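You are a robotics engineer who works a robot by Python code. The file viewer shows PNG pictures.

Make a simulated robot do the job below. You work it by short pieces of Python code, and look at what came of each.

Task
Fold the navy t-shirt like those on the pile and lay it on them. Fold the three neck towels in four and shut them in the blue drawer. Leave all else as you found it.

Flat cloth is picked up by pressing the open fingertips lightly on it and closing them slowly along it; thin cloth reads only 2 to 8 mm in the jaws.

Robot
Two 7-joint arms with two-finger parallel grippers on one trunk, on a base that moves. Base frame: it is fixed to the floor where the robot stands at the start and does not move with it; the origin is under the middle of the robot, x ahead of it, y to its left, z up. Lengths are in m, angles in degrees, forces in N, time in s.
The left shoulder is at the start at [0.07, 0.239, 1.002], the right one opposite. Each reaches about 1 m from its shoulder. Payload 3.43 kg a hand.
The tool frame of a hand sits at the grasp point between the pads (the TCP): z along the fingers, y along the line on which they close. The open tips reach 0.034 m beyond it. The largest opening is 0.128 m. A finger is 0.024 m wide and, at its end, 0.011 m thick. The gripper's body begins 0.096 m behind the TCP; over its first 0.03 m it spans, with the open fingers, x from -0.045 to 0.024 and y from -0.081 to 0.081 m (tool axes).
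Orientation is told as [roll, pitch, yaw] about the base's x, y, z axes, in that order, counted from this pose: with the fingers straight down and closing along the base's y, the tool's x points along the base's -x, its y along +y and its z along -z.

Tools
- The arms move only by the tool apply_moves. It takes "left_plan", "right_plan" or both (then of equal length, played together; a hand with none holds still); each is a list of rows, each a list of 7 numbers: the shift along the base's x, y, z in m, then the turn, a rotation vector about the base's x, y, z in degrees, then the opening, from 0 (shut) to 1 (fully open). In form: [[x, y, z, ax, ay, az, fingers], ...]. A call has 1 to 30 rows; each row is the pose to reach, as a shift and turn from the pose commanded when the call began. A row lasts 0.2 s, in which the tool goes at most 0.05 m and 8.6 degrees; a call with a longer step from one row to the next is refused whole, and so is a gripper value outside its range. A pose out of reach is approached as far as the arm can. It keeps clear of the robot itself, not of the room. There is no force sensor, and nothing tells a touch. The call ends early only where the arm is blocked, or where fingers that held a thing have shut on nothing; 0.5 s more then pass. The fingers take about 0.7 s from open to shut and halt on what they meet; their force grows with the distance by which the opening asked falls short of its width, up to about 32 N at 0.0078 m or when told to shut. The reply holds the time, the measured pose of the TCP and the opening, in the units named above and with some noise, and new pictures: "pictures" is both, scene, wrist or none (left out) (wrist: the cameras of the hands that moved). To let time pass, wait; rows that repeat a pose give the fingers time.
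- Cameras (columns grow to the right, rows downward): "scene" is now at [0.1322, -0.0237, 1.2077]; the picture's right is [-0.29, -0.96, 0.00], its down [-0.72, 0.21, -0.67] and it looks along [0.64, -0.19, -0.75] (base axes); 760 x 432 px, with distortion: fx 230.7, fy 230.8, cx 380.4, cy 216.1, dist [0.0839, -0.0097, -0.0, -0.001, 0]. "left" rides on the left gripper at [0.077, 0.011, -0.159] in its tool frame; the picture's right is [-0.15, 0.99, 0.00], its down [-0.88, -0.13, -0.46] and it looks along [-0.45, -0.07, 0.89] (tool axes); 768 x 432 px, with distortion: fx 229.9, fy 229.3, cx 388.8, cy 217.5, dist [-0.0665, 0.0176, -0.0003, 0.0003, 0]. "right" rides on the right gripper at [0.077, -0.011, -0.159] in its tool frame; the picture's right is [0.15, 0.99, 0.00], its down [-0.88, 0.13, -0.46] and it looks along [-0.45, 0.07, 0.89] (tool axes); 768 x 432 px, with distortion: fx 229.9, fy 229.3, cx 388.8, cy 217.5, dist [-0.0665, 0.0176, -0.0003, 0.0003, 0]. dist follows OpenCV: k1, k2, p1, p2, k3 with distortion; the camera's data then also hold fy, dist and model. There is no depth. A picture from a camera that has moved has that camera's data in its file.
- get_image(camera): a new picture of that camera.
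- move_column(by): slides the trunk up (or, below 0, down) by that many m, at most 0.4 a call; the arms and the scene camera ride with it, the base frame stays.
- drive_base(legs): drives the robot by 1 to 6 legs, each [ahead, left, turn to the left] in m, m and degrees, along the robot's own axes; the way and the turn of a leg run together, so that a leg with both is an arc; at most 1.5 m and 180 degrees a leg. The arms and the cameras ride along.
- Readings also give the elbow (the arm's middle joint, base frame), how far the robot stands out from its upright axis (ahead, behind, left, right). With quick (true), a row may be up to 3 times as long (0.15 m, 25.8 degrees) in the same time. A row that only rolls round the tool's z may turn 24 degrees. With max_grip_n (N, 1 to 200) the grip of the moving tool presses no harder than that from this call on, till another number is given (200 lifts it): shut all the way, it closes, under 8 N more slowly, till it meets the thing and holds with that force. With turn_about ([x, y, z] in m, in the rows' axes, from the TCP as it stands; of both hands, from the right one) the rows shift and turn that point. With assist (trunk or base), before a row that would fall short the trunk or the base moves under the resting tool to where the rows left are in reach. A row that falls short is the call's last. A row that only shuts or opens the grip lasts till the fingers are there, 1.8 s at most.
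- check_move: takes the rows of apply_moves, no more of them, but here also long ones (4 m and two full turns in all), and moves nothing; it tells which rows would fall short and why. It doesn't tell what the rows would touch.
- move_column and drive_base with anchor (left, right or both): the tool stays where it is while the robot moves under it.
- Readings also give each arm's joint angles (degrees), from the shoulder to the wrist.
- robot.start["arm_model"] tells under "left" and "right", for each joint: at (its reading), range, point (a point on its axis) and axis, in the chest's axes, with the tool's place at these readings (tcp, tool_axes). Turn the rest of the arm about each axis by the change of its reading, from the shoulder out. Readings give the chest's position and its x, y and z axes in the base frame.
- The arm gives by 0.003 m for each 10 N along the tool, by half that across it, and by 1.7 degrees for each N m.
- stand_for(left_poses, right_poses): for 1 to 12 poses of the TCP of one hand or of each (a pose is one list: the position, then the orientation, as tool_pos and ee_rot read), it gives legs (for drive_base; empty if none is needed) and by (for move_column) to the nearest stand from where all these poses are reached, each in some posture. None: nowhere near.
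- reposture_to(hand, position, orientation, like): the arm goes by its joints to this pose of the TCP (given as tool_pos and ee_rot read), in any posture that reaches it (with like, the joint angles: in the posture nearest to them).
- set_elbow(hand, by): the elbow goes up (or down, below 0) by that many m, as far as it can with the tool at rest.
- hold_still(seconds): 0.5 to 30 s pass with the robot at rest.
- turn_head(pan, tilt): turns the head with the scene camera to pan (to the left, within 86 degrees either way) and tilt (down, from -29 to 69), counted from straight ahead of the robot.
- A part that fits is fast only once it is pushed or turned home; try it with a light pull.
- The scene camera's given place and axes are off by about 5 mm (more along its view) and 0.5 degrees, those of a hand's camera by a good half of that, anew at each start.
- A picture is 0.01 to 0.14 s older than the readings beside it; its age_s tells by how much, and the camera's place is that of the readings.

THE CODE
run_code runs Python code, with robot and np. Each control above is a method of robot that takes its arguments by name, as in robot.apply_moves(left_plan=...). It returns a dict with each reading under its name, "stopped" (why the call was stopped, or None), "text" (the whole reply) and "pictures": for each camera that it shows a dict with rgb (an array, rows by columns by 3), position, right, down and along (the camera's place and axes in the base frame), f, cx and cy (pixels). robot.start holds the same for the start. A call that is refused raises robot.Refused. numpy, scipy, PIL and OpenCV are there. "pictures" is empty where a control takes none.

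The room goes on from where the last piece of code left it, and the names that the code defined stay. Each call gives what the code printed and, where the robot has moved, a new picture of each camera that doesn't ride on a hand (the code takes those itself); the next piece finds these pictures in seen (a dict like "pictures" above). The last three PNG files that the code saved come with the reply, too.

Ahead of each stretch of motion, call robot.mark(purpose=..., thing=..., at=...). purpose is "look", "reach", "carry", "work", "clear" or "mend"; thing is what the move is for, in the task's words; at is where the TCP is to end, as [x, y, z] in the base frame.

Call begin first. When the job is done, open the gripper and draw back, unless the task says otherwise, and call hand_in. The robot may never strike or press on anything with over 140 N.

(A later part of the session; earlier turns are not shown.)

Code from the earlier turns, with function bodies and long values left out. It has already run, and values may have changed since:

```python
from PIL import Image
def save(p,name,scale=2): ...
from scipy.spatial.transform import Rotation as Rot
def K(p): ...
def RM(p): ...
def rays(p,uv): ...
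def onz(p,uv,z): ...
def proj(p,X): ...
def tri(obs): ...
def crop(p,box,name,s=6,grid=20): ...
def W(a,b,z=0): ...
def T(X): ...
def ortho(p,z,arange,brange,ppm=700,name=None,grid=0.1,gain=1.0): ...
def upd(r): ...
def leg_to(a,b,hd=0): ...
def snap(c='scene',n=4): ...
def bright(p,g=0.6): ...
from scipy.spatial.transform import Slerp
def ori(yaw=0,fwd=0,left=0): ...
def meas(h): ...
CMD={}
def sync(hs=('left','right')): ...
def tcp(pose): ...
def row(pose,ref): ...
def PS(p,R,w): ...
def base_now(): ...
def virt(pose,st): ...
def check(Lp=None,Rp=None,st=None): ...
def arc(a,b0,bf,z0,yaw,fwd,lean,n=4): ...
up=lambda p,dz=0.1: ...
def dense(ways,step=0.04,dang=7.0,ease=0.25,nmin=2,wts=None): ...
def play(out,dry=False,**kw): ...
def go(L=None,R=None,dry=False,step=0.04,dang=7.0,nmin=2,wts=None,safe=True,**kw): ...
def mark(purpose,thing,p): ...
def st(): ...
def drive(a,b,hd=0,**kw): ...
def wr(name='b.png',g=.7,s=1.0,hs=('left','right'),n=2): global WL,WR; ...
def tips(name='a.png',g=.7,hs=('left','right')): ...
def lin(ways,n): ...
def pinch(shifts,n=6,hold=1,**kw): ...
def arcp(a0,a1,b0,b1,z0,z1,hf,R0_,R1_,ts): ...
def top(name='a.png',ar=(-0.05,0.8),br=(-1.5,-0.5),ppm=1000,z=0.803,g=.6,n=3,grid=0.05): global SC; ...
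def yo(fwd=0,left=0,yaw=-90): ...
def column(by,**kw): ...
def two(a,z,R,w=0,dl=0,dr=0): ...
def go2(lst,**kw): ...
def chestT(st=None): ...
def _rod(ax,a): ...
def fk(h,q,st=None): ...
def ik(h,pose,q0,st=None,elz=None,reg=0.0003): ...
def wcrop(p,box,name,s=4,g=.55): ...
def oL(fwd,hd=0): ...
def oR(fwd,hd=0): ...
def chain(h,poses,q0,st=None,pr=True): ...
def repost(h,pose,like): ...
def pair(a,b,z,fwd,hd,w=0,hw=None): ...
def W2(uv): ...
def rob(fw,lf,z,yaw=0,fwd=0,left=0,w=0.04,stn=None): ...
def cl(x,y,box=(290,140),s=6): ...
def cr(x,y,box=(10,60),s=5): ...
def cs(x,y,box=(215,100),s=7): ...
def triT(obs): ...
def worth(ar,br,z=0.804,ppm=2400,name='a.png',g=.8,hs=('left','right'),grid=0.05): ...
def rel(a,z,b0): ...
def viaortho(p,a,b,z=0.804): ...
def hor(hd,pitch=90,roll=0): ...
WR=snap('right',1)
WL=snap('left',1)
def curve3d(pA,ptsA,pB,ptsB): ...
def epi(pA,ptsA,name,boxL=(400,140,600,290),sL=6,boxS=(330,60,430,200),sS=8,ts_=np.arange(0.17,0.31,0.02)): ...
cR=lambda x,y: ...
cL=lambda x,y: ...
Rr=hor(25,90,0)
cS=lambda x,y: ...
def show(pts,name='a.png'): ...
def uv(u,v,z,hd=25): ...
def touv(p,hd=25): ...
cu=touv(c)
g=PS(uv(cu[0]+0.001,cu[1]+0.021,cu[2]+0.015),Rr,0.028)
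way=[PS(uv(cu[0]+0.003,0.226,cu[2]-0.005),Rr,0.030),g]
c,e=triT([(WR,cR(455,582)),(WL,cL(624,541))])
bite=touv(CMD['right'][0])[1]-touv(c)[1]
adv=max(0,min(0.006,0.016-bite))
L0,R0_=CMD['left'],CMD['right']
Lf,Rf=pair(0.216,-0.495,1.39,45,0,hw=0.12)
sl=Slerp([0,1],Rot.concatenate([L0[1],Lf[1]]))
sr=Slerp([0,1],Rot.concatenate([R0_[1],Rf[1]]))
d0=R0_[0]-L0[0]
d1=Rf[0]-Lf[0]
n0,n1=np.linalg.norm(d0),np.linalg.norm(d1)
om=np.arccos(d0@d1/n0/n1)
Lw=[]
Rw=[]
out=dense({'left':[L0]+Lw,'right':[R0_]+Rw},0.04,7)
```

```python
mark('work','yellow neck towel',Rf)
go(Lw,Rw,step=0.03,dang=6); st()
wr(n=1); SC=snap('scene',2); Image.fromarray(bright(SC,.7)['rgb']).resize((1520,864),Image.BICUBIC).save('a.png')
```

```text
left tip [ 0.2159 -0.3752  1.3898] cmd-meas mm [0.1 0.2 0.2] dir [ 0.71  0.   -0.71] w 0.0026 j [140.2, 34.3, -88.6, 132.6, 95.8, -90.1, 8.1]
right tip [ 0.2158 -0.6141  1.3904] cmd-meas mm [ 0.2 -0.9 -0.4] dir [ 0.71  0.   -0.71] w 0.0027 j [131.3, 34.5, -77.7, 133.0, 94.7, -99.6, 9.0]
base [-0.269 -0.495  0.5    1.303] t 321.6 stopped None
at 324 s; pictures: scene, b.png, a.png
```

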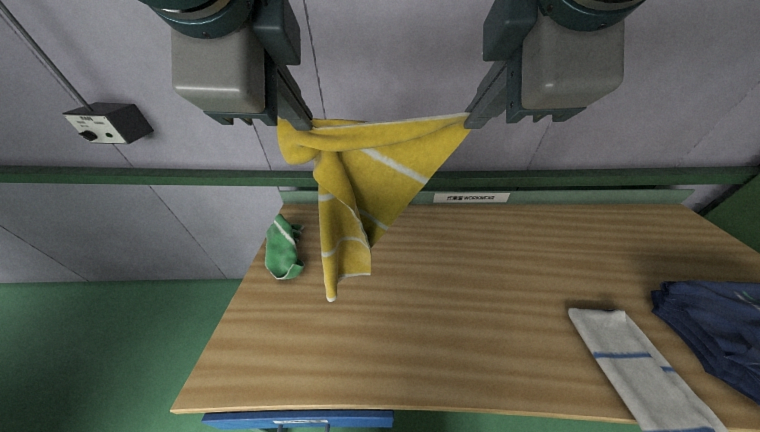

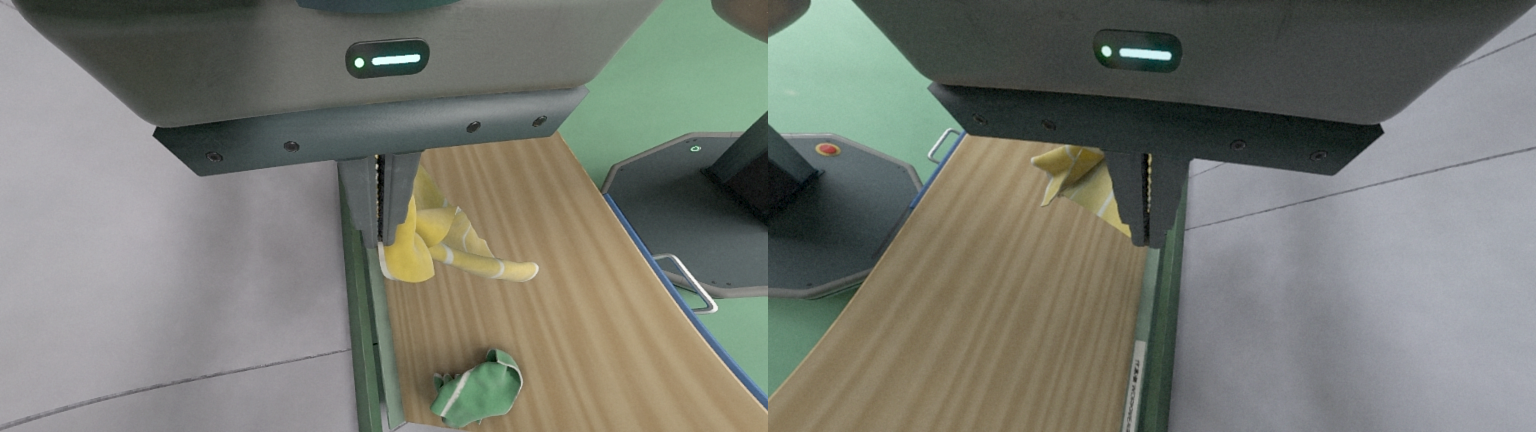

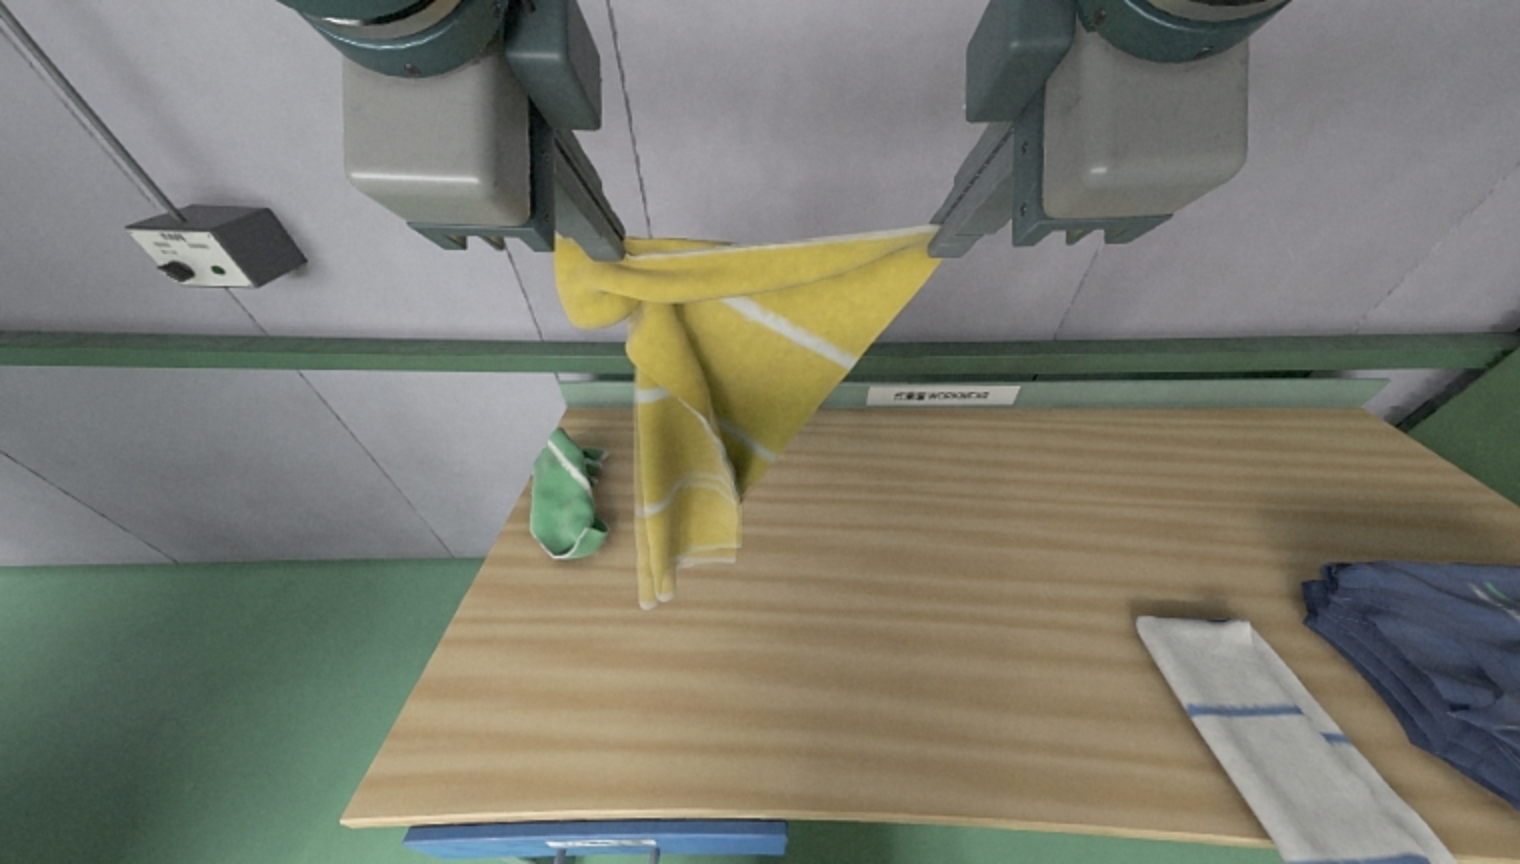

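```python
SC=snap('scene',5); wr(n=4)
crop(bright(SC,.8),(265,100,405,240),'a.png',8,0)
wcrop(WL,(350,140,560,300),'b.png',6,.9); wcrop(WR,(240,120,400,260),'c.png',7,.6)
```

```text
at 326 s; pictures: a.png, b.png, c.png
```

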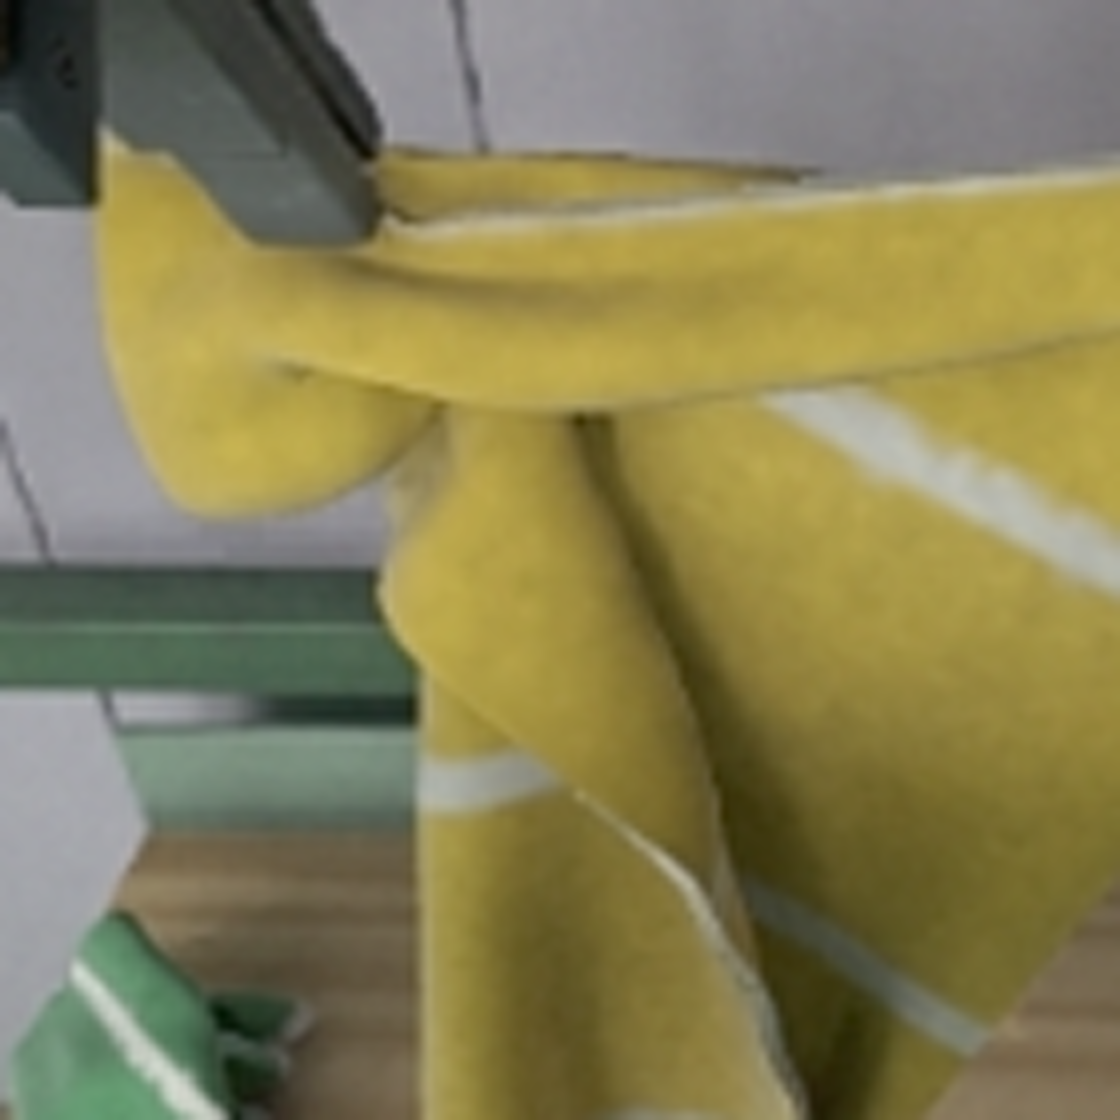

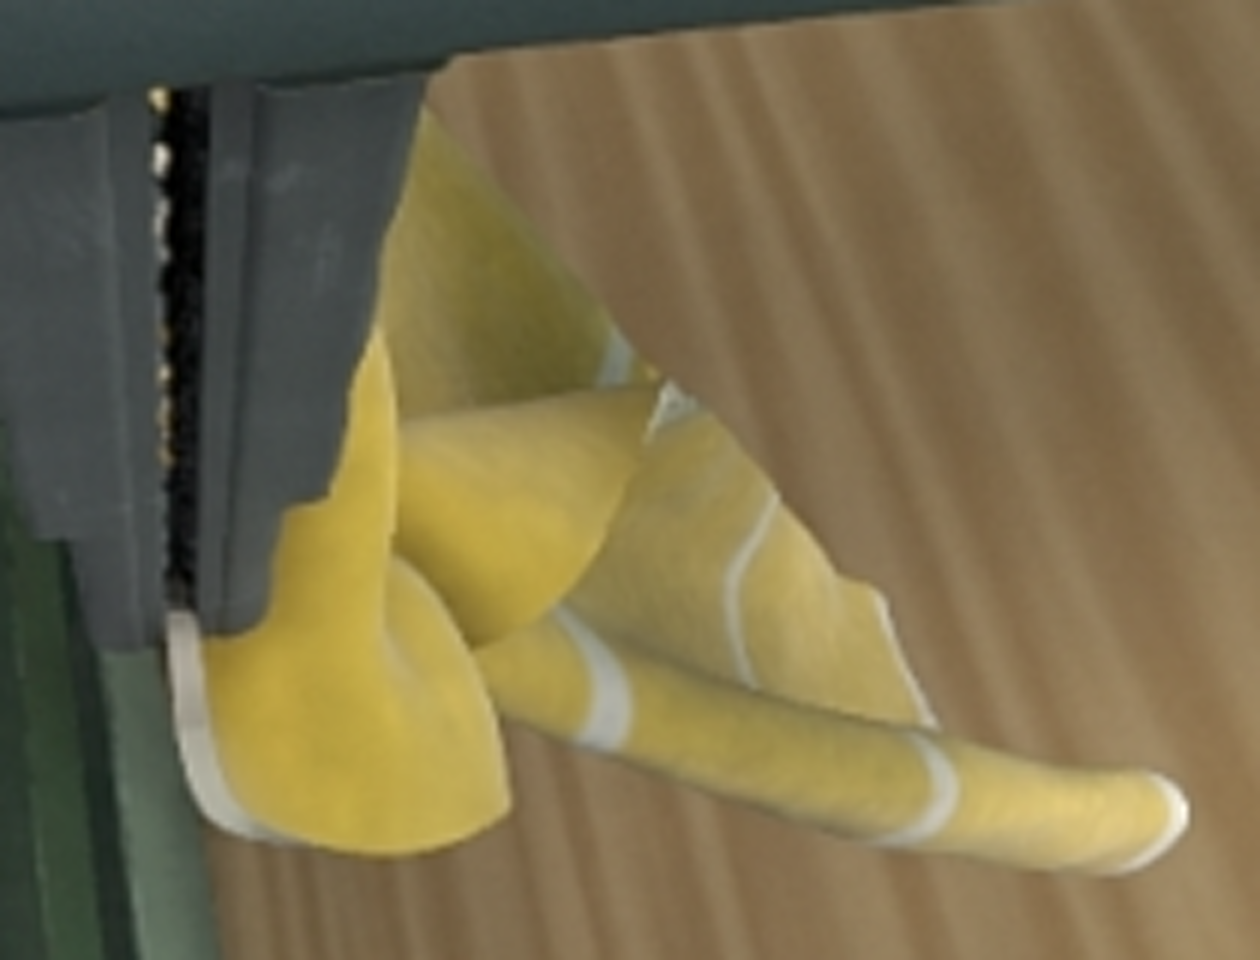

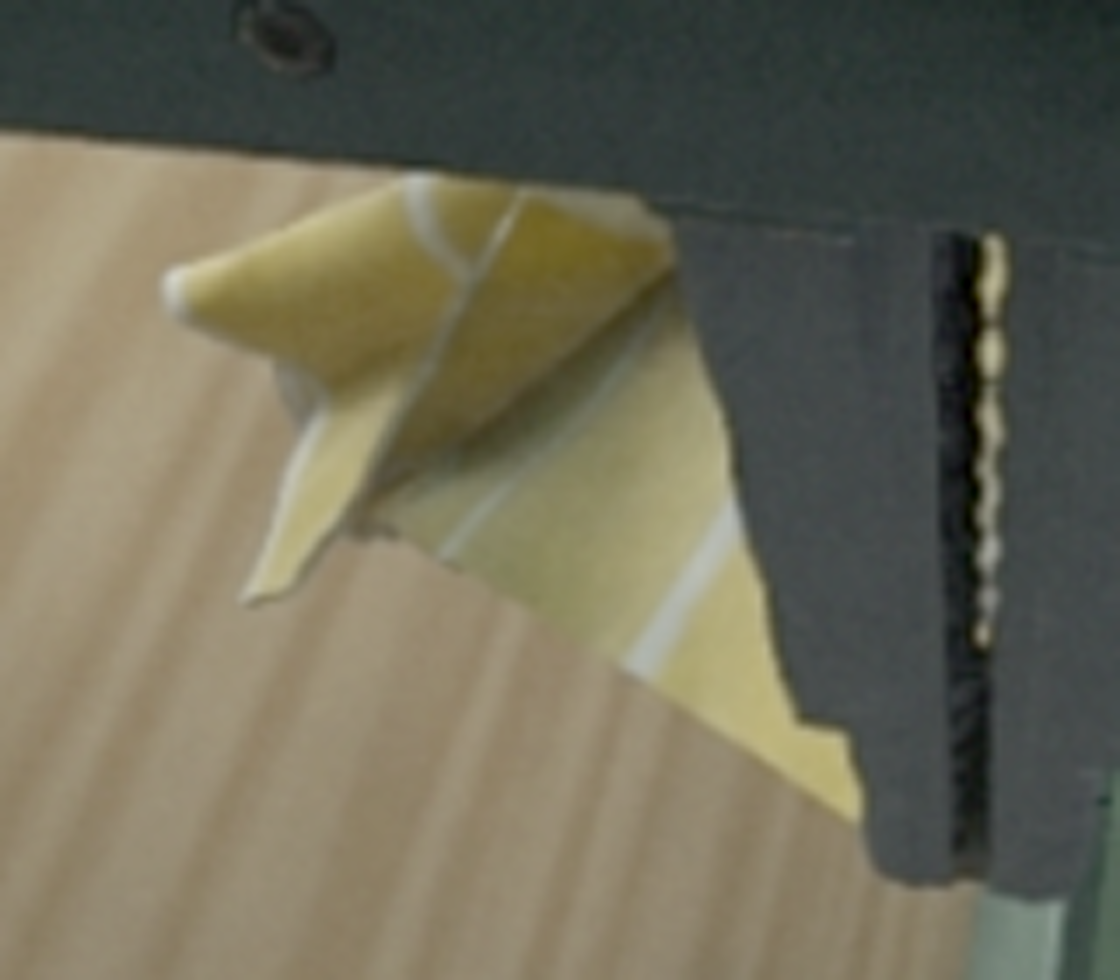

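```python
Lf,Rf=pair(0.216,-0.495,1.39,45,0,hw=0.13)
mark('mend','yellow neck towel',Rf)
go([Lf],[Rf],step=0.004); st()
SC=snap('scene',3); crop(bright(SC,.8),(255,90,495,320),'a.png',5,0)
```

```text
left tip [ 0.2155 -0.3679  1.3908] cmd-meas mm [ 0.5  2.9 -0.8] dir [ 0.71 -0.01 -0.71] w 0.0026 j [140.0, 36.0, -88.2, 133.1, 95.7, -89.8, 6.9]
right tip [ 0.2156 -0.6221  1.3905] cmd-meas mm [ 0.4 -2.9 -0.5] dir [ 0.71  0.01 -0.71] w 0.0027 j [131.0, 36.2, -77.2, 133.6, 94.7, -99.3, 7.9]
base [-0.269 -0.495  0.5    1.303] t 327.6 stopped None
at 329 s; pictures: scene, a.png
```

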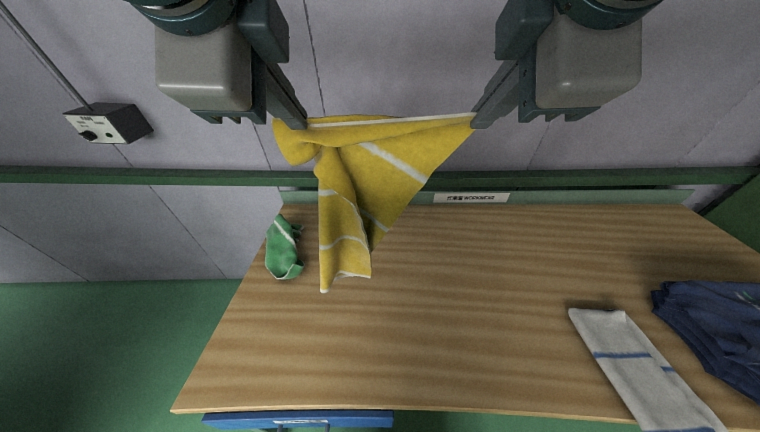

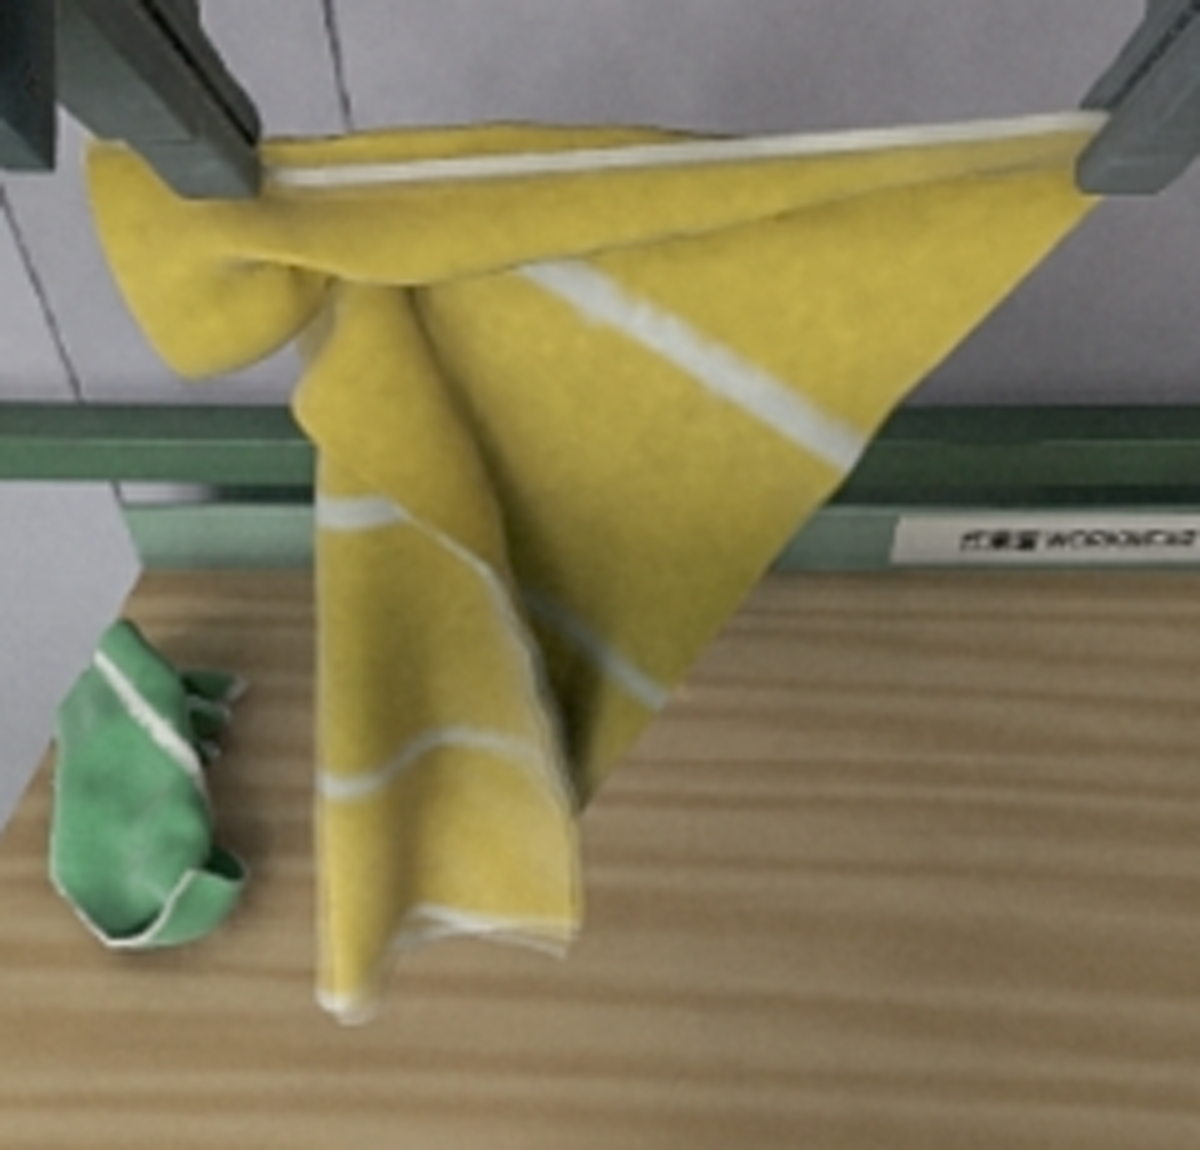

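```python
def swing(Lf,Rf,pivot='right',n=6,pw=2):
    L0,R0_=CMD['left'],CMD['right']
    sl=Slerp([0,1],Rot.concatenate([L0[1],Lf[1]])); sr=Slerp([0,1],Rot.concatenate([R0_[1],Rf[1]]))
    A0,A1,B0_,B1=(R0_,Rf,L0,Lf) if pivot=='right' else (L0,Lf,R0_,Rf)
    d0=B0_[0]-A0[0]; d1=B1[0]-A1[0]; n0,n1=np.linalg.norm(d0),np.linalg.norm(d1); om=np.arccos(d0@d1/n0/n1)
    Lw=[];Rw=[]
    for t in np.linspace(0,1,n+1)[1:]:
        pa=A0[0]+(A1[0]-A0[0])*t
        d=(np.sin((1-t)*om)*d0/n0+np.sin(t*om)*d1/n1)/np.sin(om)*(n0+(n1-n0)*t**pw)
        pl,pr=(pa+d,pa) if pivot=='right' else (pa,pa+d)
        Lw.append(PS(pl,sl(t),0)); Rw.append(PS(pr,sr(t),0))
    return Lw,Rw
Rf=PS([0.42,-0.56,1.44],oR(52,-20),0); Lf=PS([0.425,-0.50,1.215],hor(-25,90,0),0)
Lw,Rw=swing(Lf,Rf,pw=0.5)
mark('mend','yellow neck towel',Lf)
go(Lw,Rw,step=0.035,dang=7); st()
wr(n=1); SC=snap('scene',2); crop(bright(SC,.7),(320,30,480,250),'a.png',5,0)
```

```text
left tip [ 0.4245 -0.4989  1.2159] cmd-meas mm [ 0.5 -1.1 -0.9] dir [ 0.91 -0.42  0.01] w 0.0026 j [72.5, 32.4, -84.5, 126.8, -12.4, -67.6, 83.8]
right tip [ 0.4203 -0.5585  1.4389] cmd-meas mm [-0.3 -1.5  1.1] dir [ 0.74 -0.27 -0.62] w 0.0027 j [129.4, 15.3, -94.4, 94.8, 76.4, -99.4, 3.0]
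base [-0.269 -0.495  0.5    1.303] t 333.5 stopped None
at 336 s; pictures: scene, b.png, a.png
```

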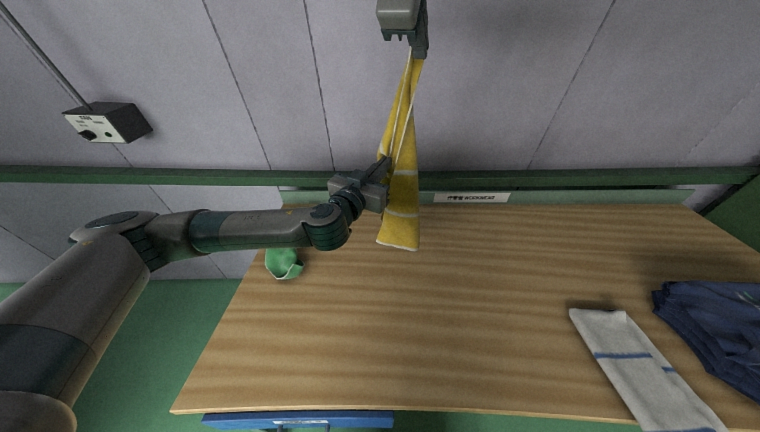

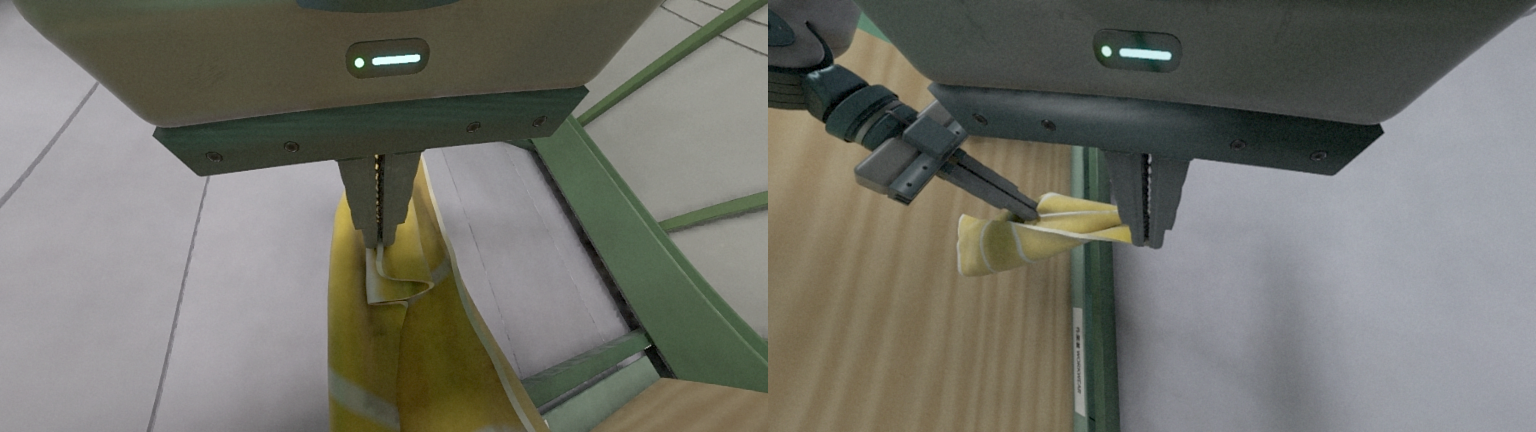

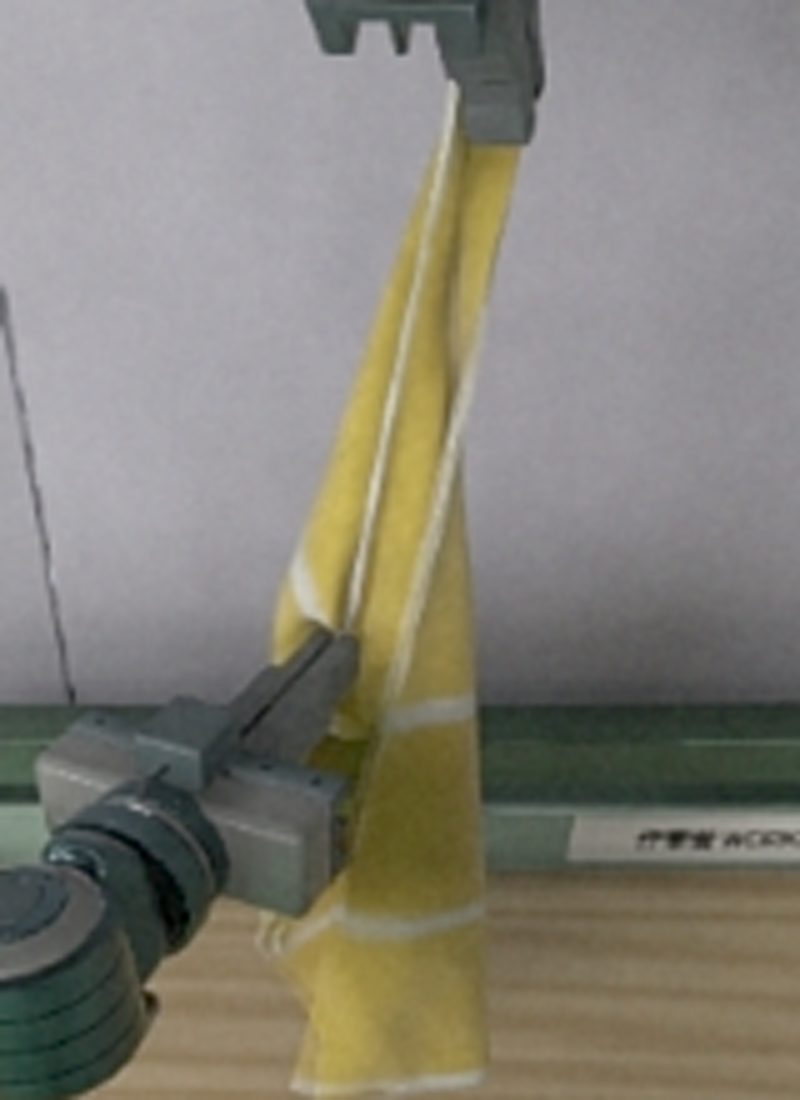

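```python
wr(n=4); wcrop(WL,(320,200,470,340),'a.png',7,.55); wcrop(WR,(180,150,380,290),'b.png',6,.8)
```

```text
at 342 s; pictures: a.png, b.png
```

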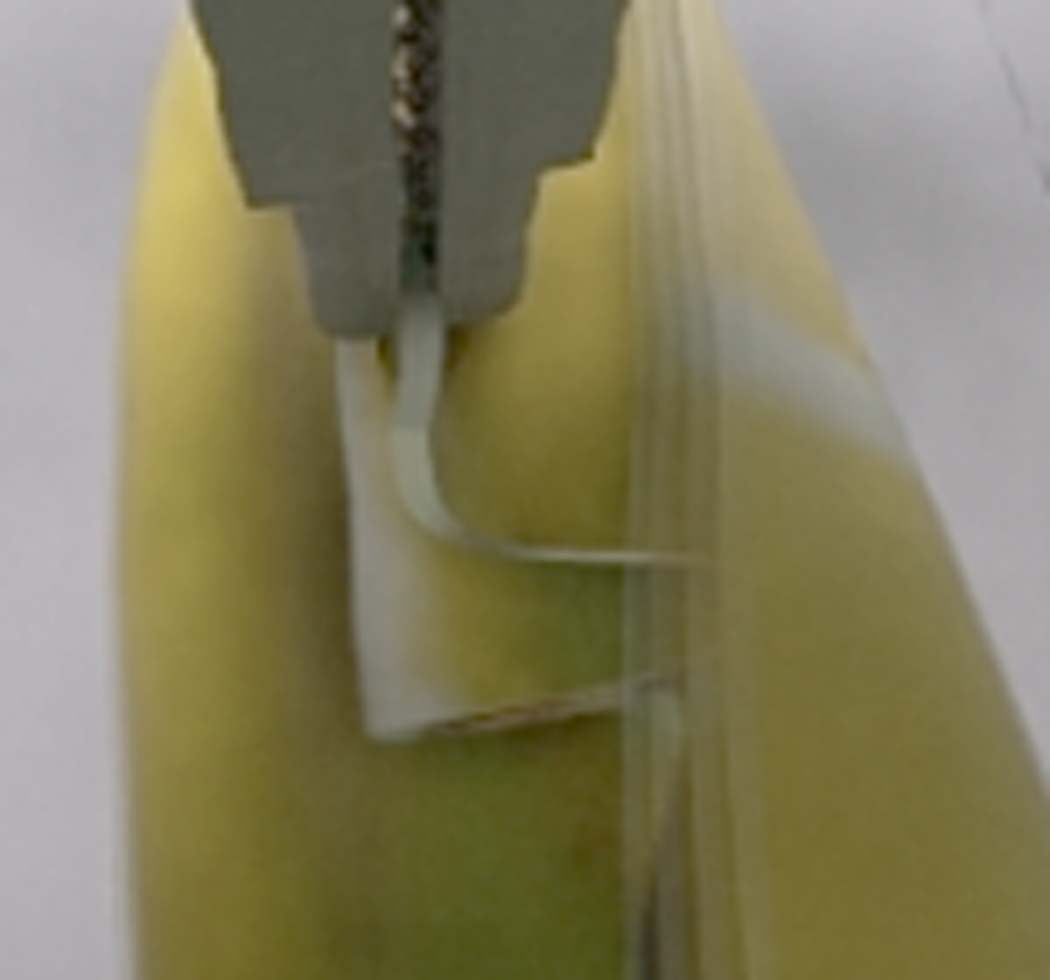

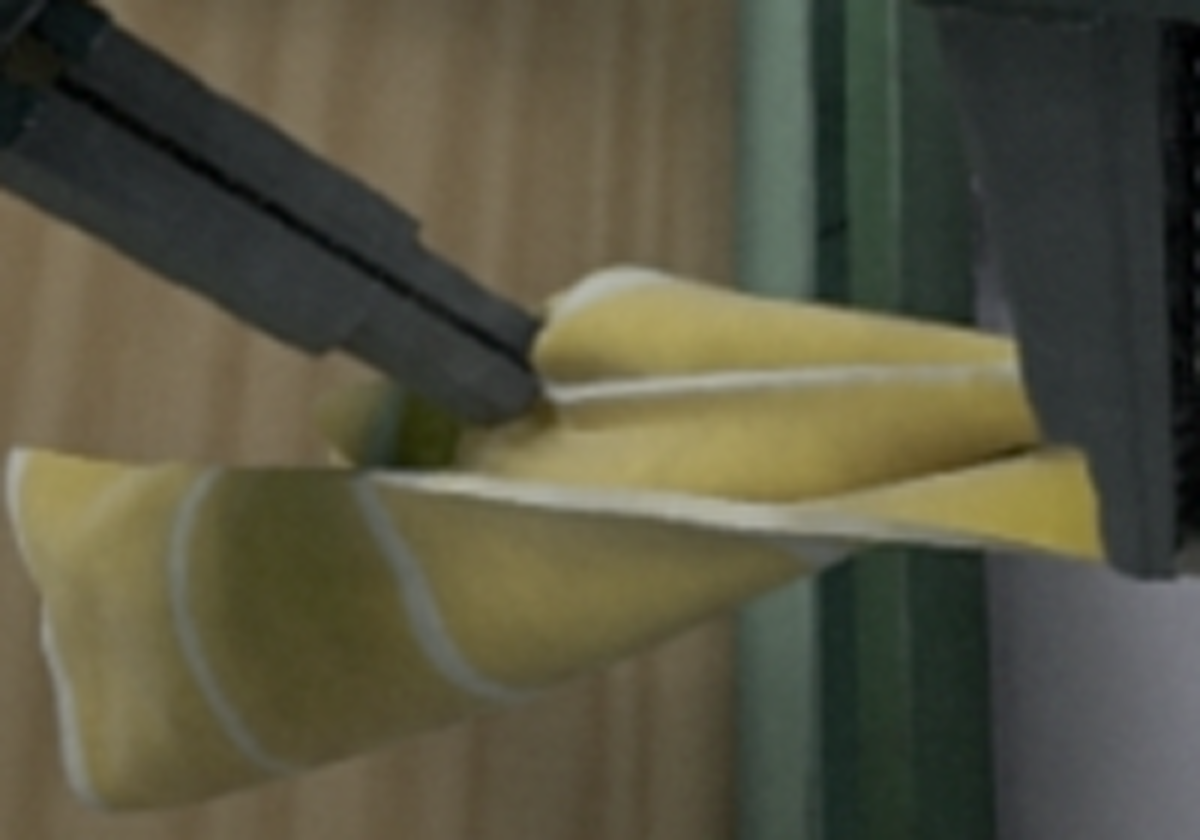

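```python
p,R,_=CMD['left']
g=PS(p-R.apply([0,0,0.012]),R,0.03)
mark('mend','yellow neck towel',g)
go(L=[g],nmin=4); robot.hold_still(seconds=1.5); st()
wr(n=1); SC=snap('scene',2); crop(bright(SC,.7),(320,30,480,290),'a.png',4,0)
```

```text
left tip [ 0.4138 -0.4942  1.2148] cmd-meas mm [ 0.4 -0.7  0.2] dir [ 0.91 -0.42 -0.  ] w 0.0296 j [72.1, 33.2, -84.2, 128.9, -11.8, -68.9, 83.4]
right tip [ 0.4199 -0.5591  1.4396] cmd-meas mm [ 0.1 -0.9  0.4] dir [ 0.74 -0.27 -0.62] w 0.0027 j [129.5, 15.4, -94.3, 94.9, 76.4, -99.4, 3.1]
base [-0.269 -0.495  0.5    1.303] t 343.9 stopped None
at 348 s; pictures: scene, b.png, a.png
```

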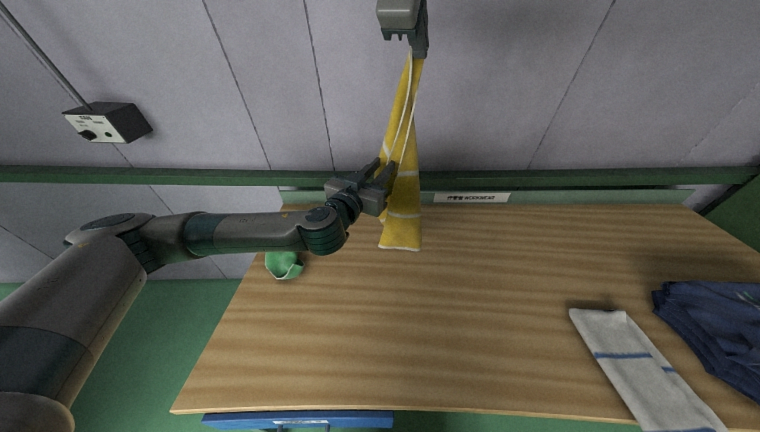

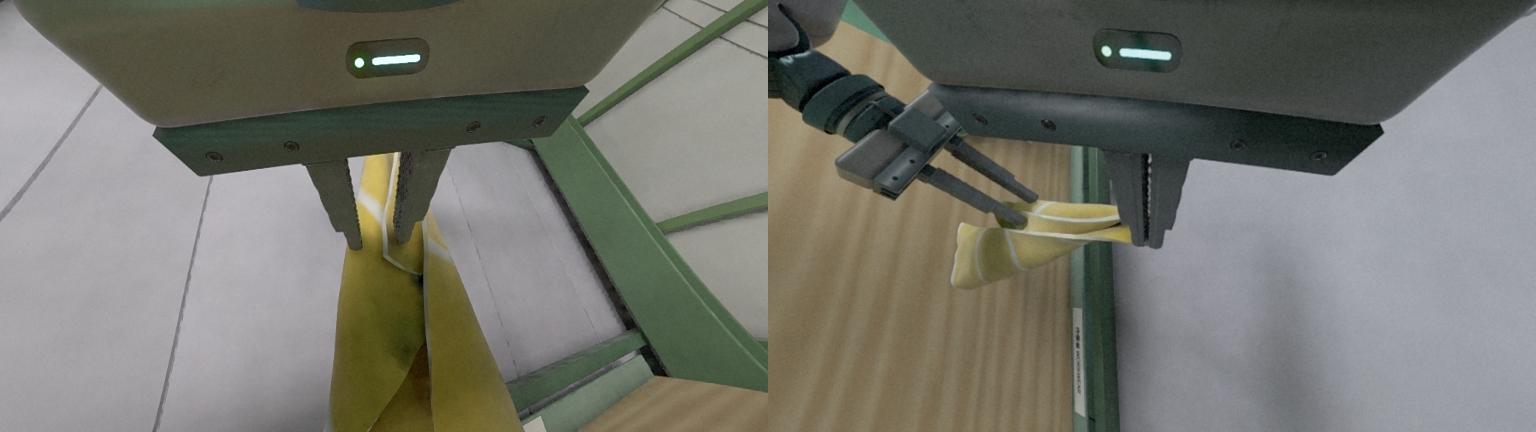

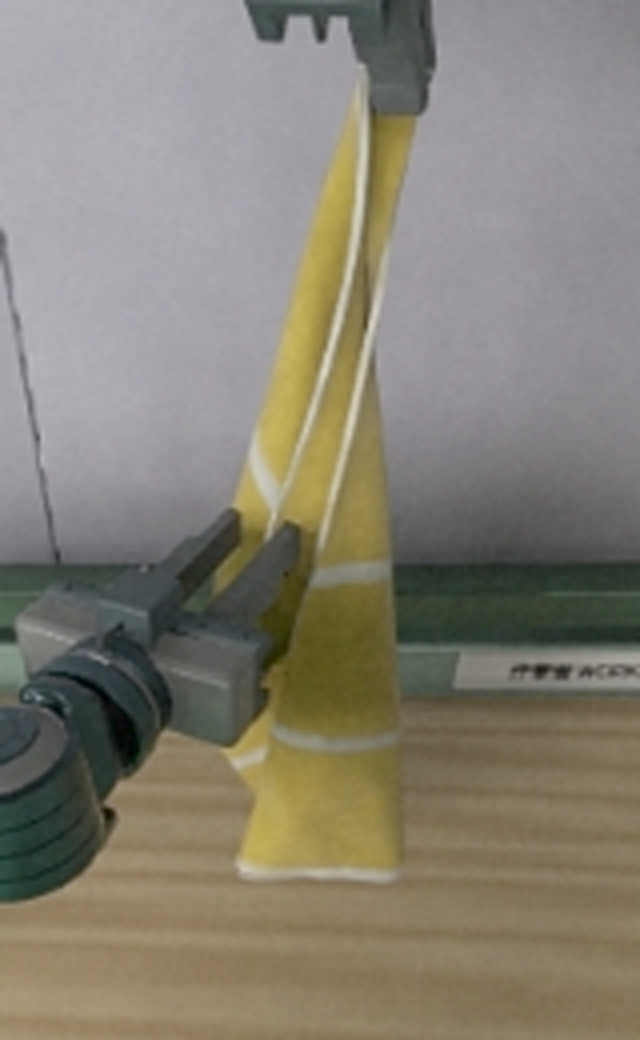

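```python
wr(n=3); wcrop(WL,(310,140,490,420),'a.png',4,.55); wcrop(WR,(170,150,380,300),'b.png',6,.8)
```

```text
at 349 s; pictures: a.png, b.png
```

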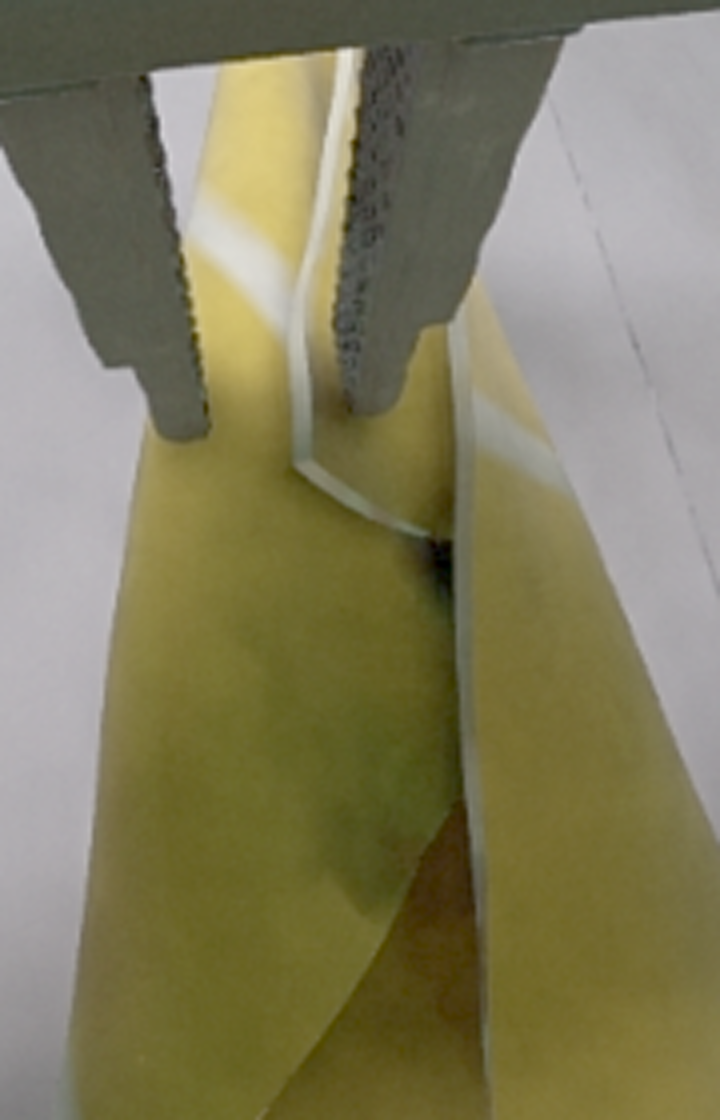

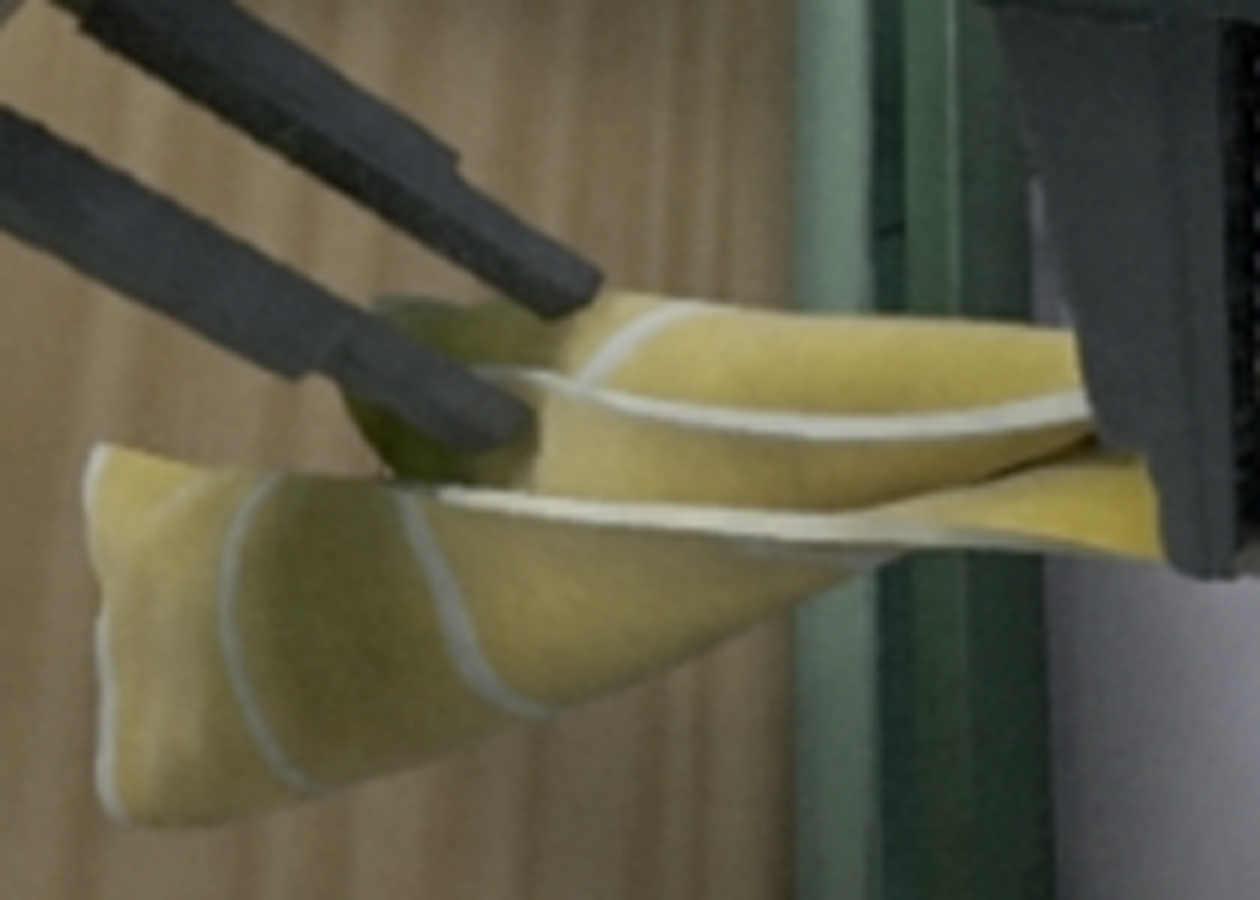

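```python
wr(n=6); SC=snap('scene',6)
wcrop(WL,(345,175,435,285),'a.png',9,.7); wcrop(WR,(225,185,305,245),'b.png',14,.9); crop(bright(SC,.9),(365,125,415,185),'c.png',14,0)
```

```text
at 349 s; pictures: a.png, b.png, c.png
```

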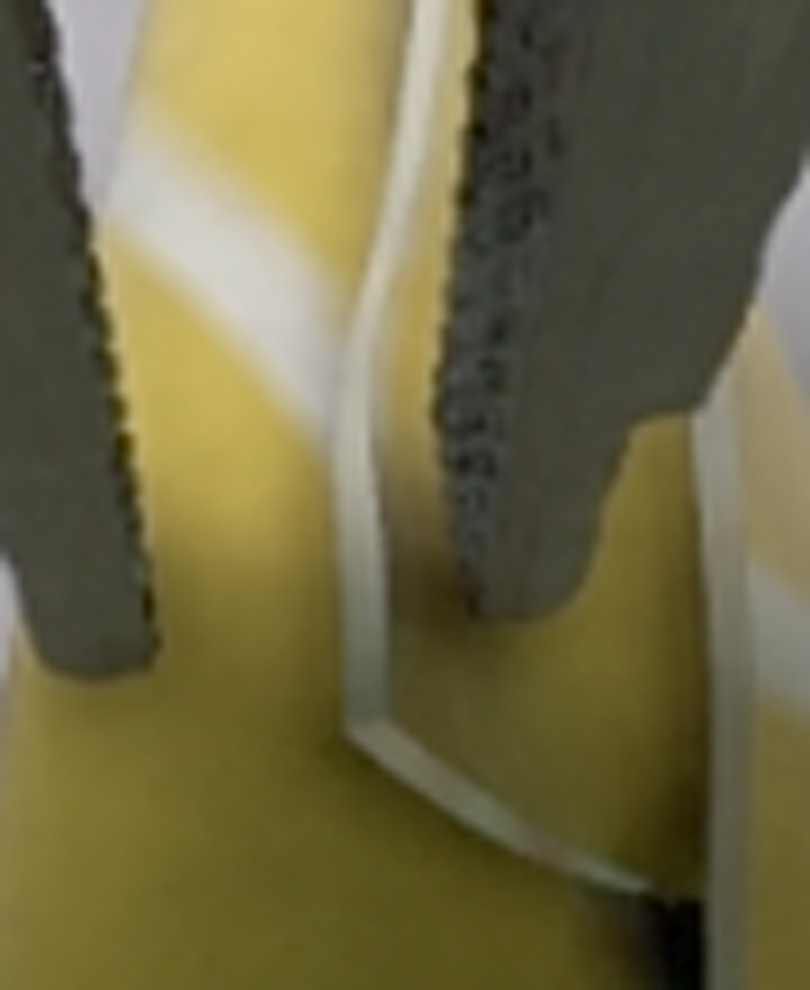

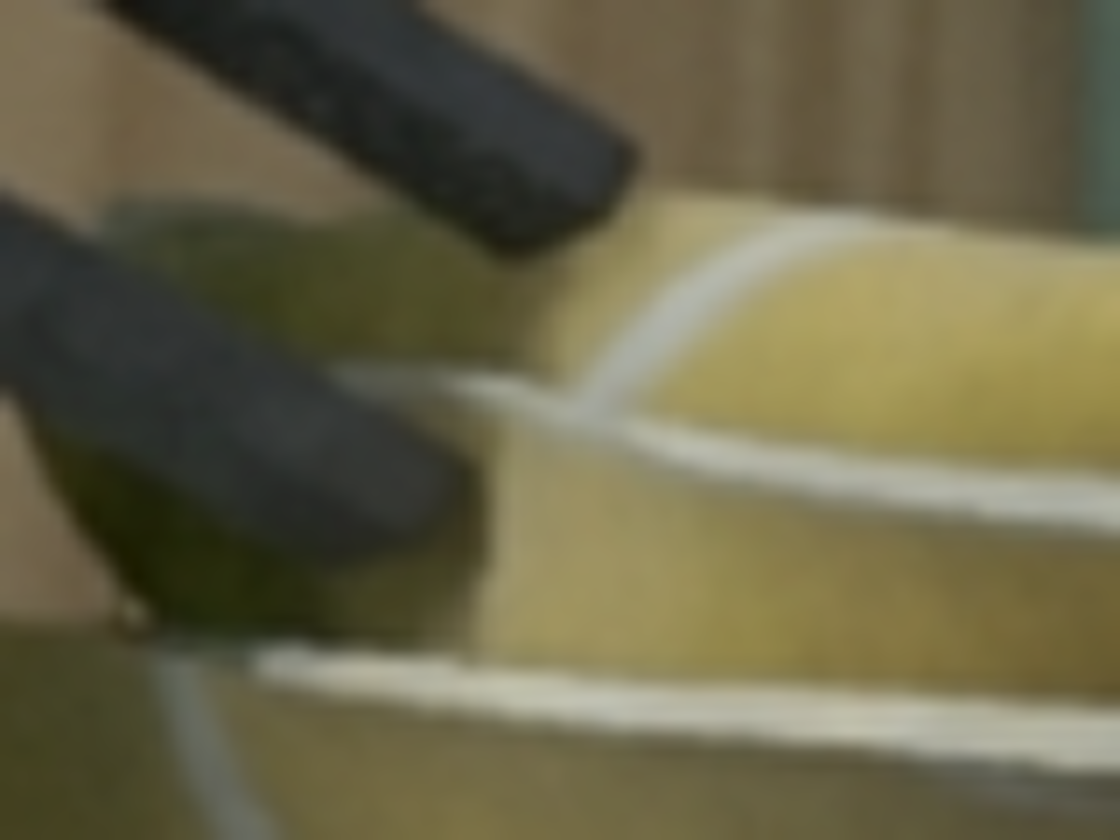

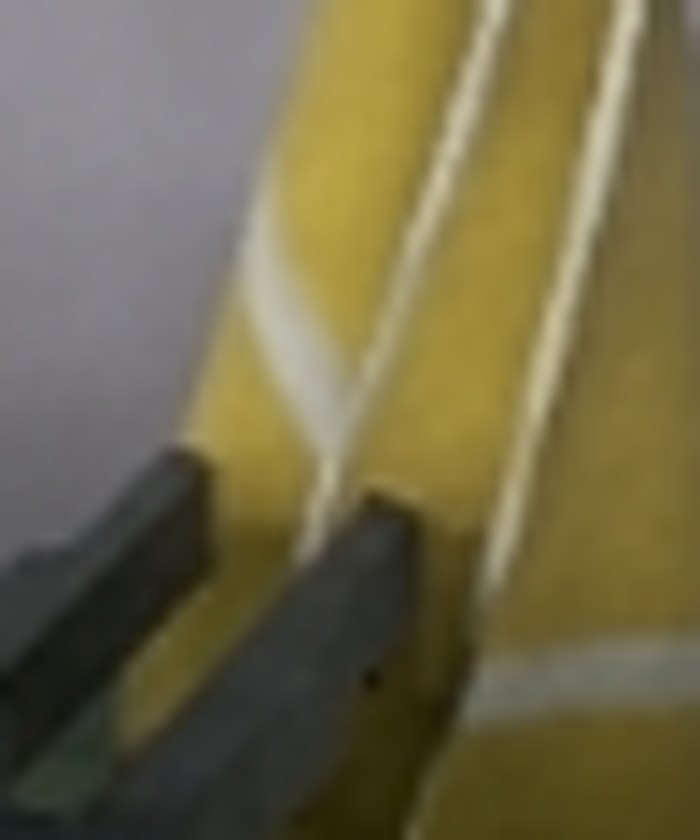

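```python
kL=lambda x,y: cl(x,y,(345,175),9); kR=lambda x,y: cl(x,y,(225,185),14); kS=lambda x,y: cs(x,y,(365,125),14)
print('contact',triT([(WL,kL(345,400)),(WR,kR(585,418)),(SC,kS(337,440))]))
print('stripe left',triT([(WL,kL(115,175)),(SC,kS(255,235))]))
gL=lambda x,y: cl(x,y,(310,140),4); gR=lambda x,y: cl(x,y,(170,150),6)
eR=[gR(*q) for q in ((470,372),(530,374),(585,392),(650,408),(750,422),(850,428),(950,422),(1085,403))]
print(curve3d(WL,[gL(302,460),gL(300,400),gL(296,330),gL(308,260),gL(322,190),gL(335,120),gL(346,55)],WR,eR).round(3))
eS=[cs(x,y,(320,30),4) for x,y in ((268,535),(282,500),(303,440),(330,350),(350,270),(361,190),(363,90))]
print(curve3d(WR,eR,SC,eS).round(3))
oR_=[gR(*q) for q in ((380,483),(450,495),(600,510),(750,520),(900,525))]
print('Y1 long edge',curve3d(WL,[gL(462,800),gL(462,650),gL(463,500),gL(460,330)],WR,oR_).round(3))
print(T(WL['position']),T(WR['position']))
for q in ((298,463),(370,512),(435,538),(440,570)):
    d=rays(WL,gL(*q))[0]; print([T(WL['position']+d*t).round(3).tolist() for t in (0.20,0.22,0.24)])
```

```text
contact (array([ 0.4155, -0.5052,  1.2319]), [-3.0, -0.3, -0.5, -0.6, -1.4, -0.3])
stripe left (array([ 0.4291, -0.4892,  1.2655]), [-4.1, -1.4, -1.7, -0.8])
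[[ 0.408 -0.494  1.194  0.013]
 [ 0.41  -0.497  1.208  0.049]
 [ 0.421 -0.506  1.232  0.01 ]
 [ 0.418 -0.511  1.25   0.031]
 [ 0.412 -0.515  1.269  0.008]
 [ 0.406 -0.52   1.288  0.014]
 [ 0.401 -0.524  1.307  0.041]]
[[ 0.347 -0.528  1.339  0.002]
 [ 0.345 -0.534  1.366  0.   ]
 [ 0.355 -0.535  1.361  0.003]
 [ 0.365 -0.536  1.363  0.007]
 [ 0.373 -0.541  1.38   0.007]
 [ 0.383 -0.543  1.392  0.028]
 [ 0.387 -0.544  1.41   0.029]
 [ 0.396 -0.544  1.429  0.014]]
Y1 long edge [[ 0.405 -0.515  1.126  0.032]
 [ 0.402 -0.519  1.152  0.009]
 [ 0.397 -0.525  1.181  0.044]
 [ 0.392 -0.531  1.219  0.04 ]]
[ 0.2432 -0.402   1.1395] [ 0.2585 -0.5823  1.5681]
[[0.412, -0.495, 1.195], [0.428, -0.504, 1.2], [0.445, -0.513, 1.206]]
[[0.407, -0.508, 1.182], [0.424, -0.518, 1.187], [0.44, -0.529, 1.191]]
[[0.402, -0.519, 1.175], [0.417, -0.53, 1.178], [0.433, -0.542, 1.182]]
[[0.403, -0.519, 1.168], [0.419, -0.531, 1.171], [0.435, -0.543, 1.174]]
at 349 s; pictures: none, as the robot has not moved
```

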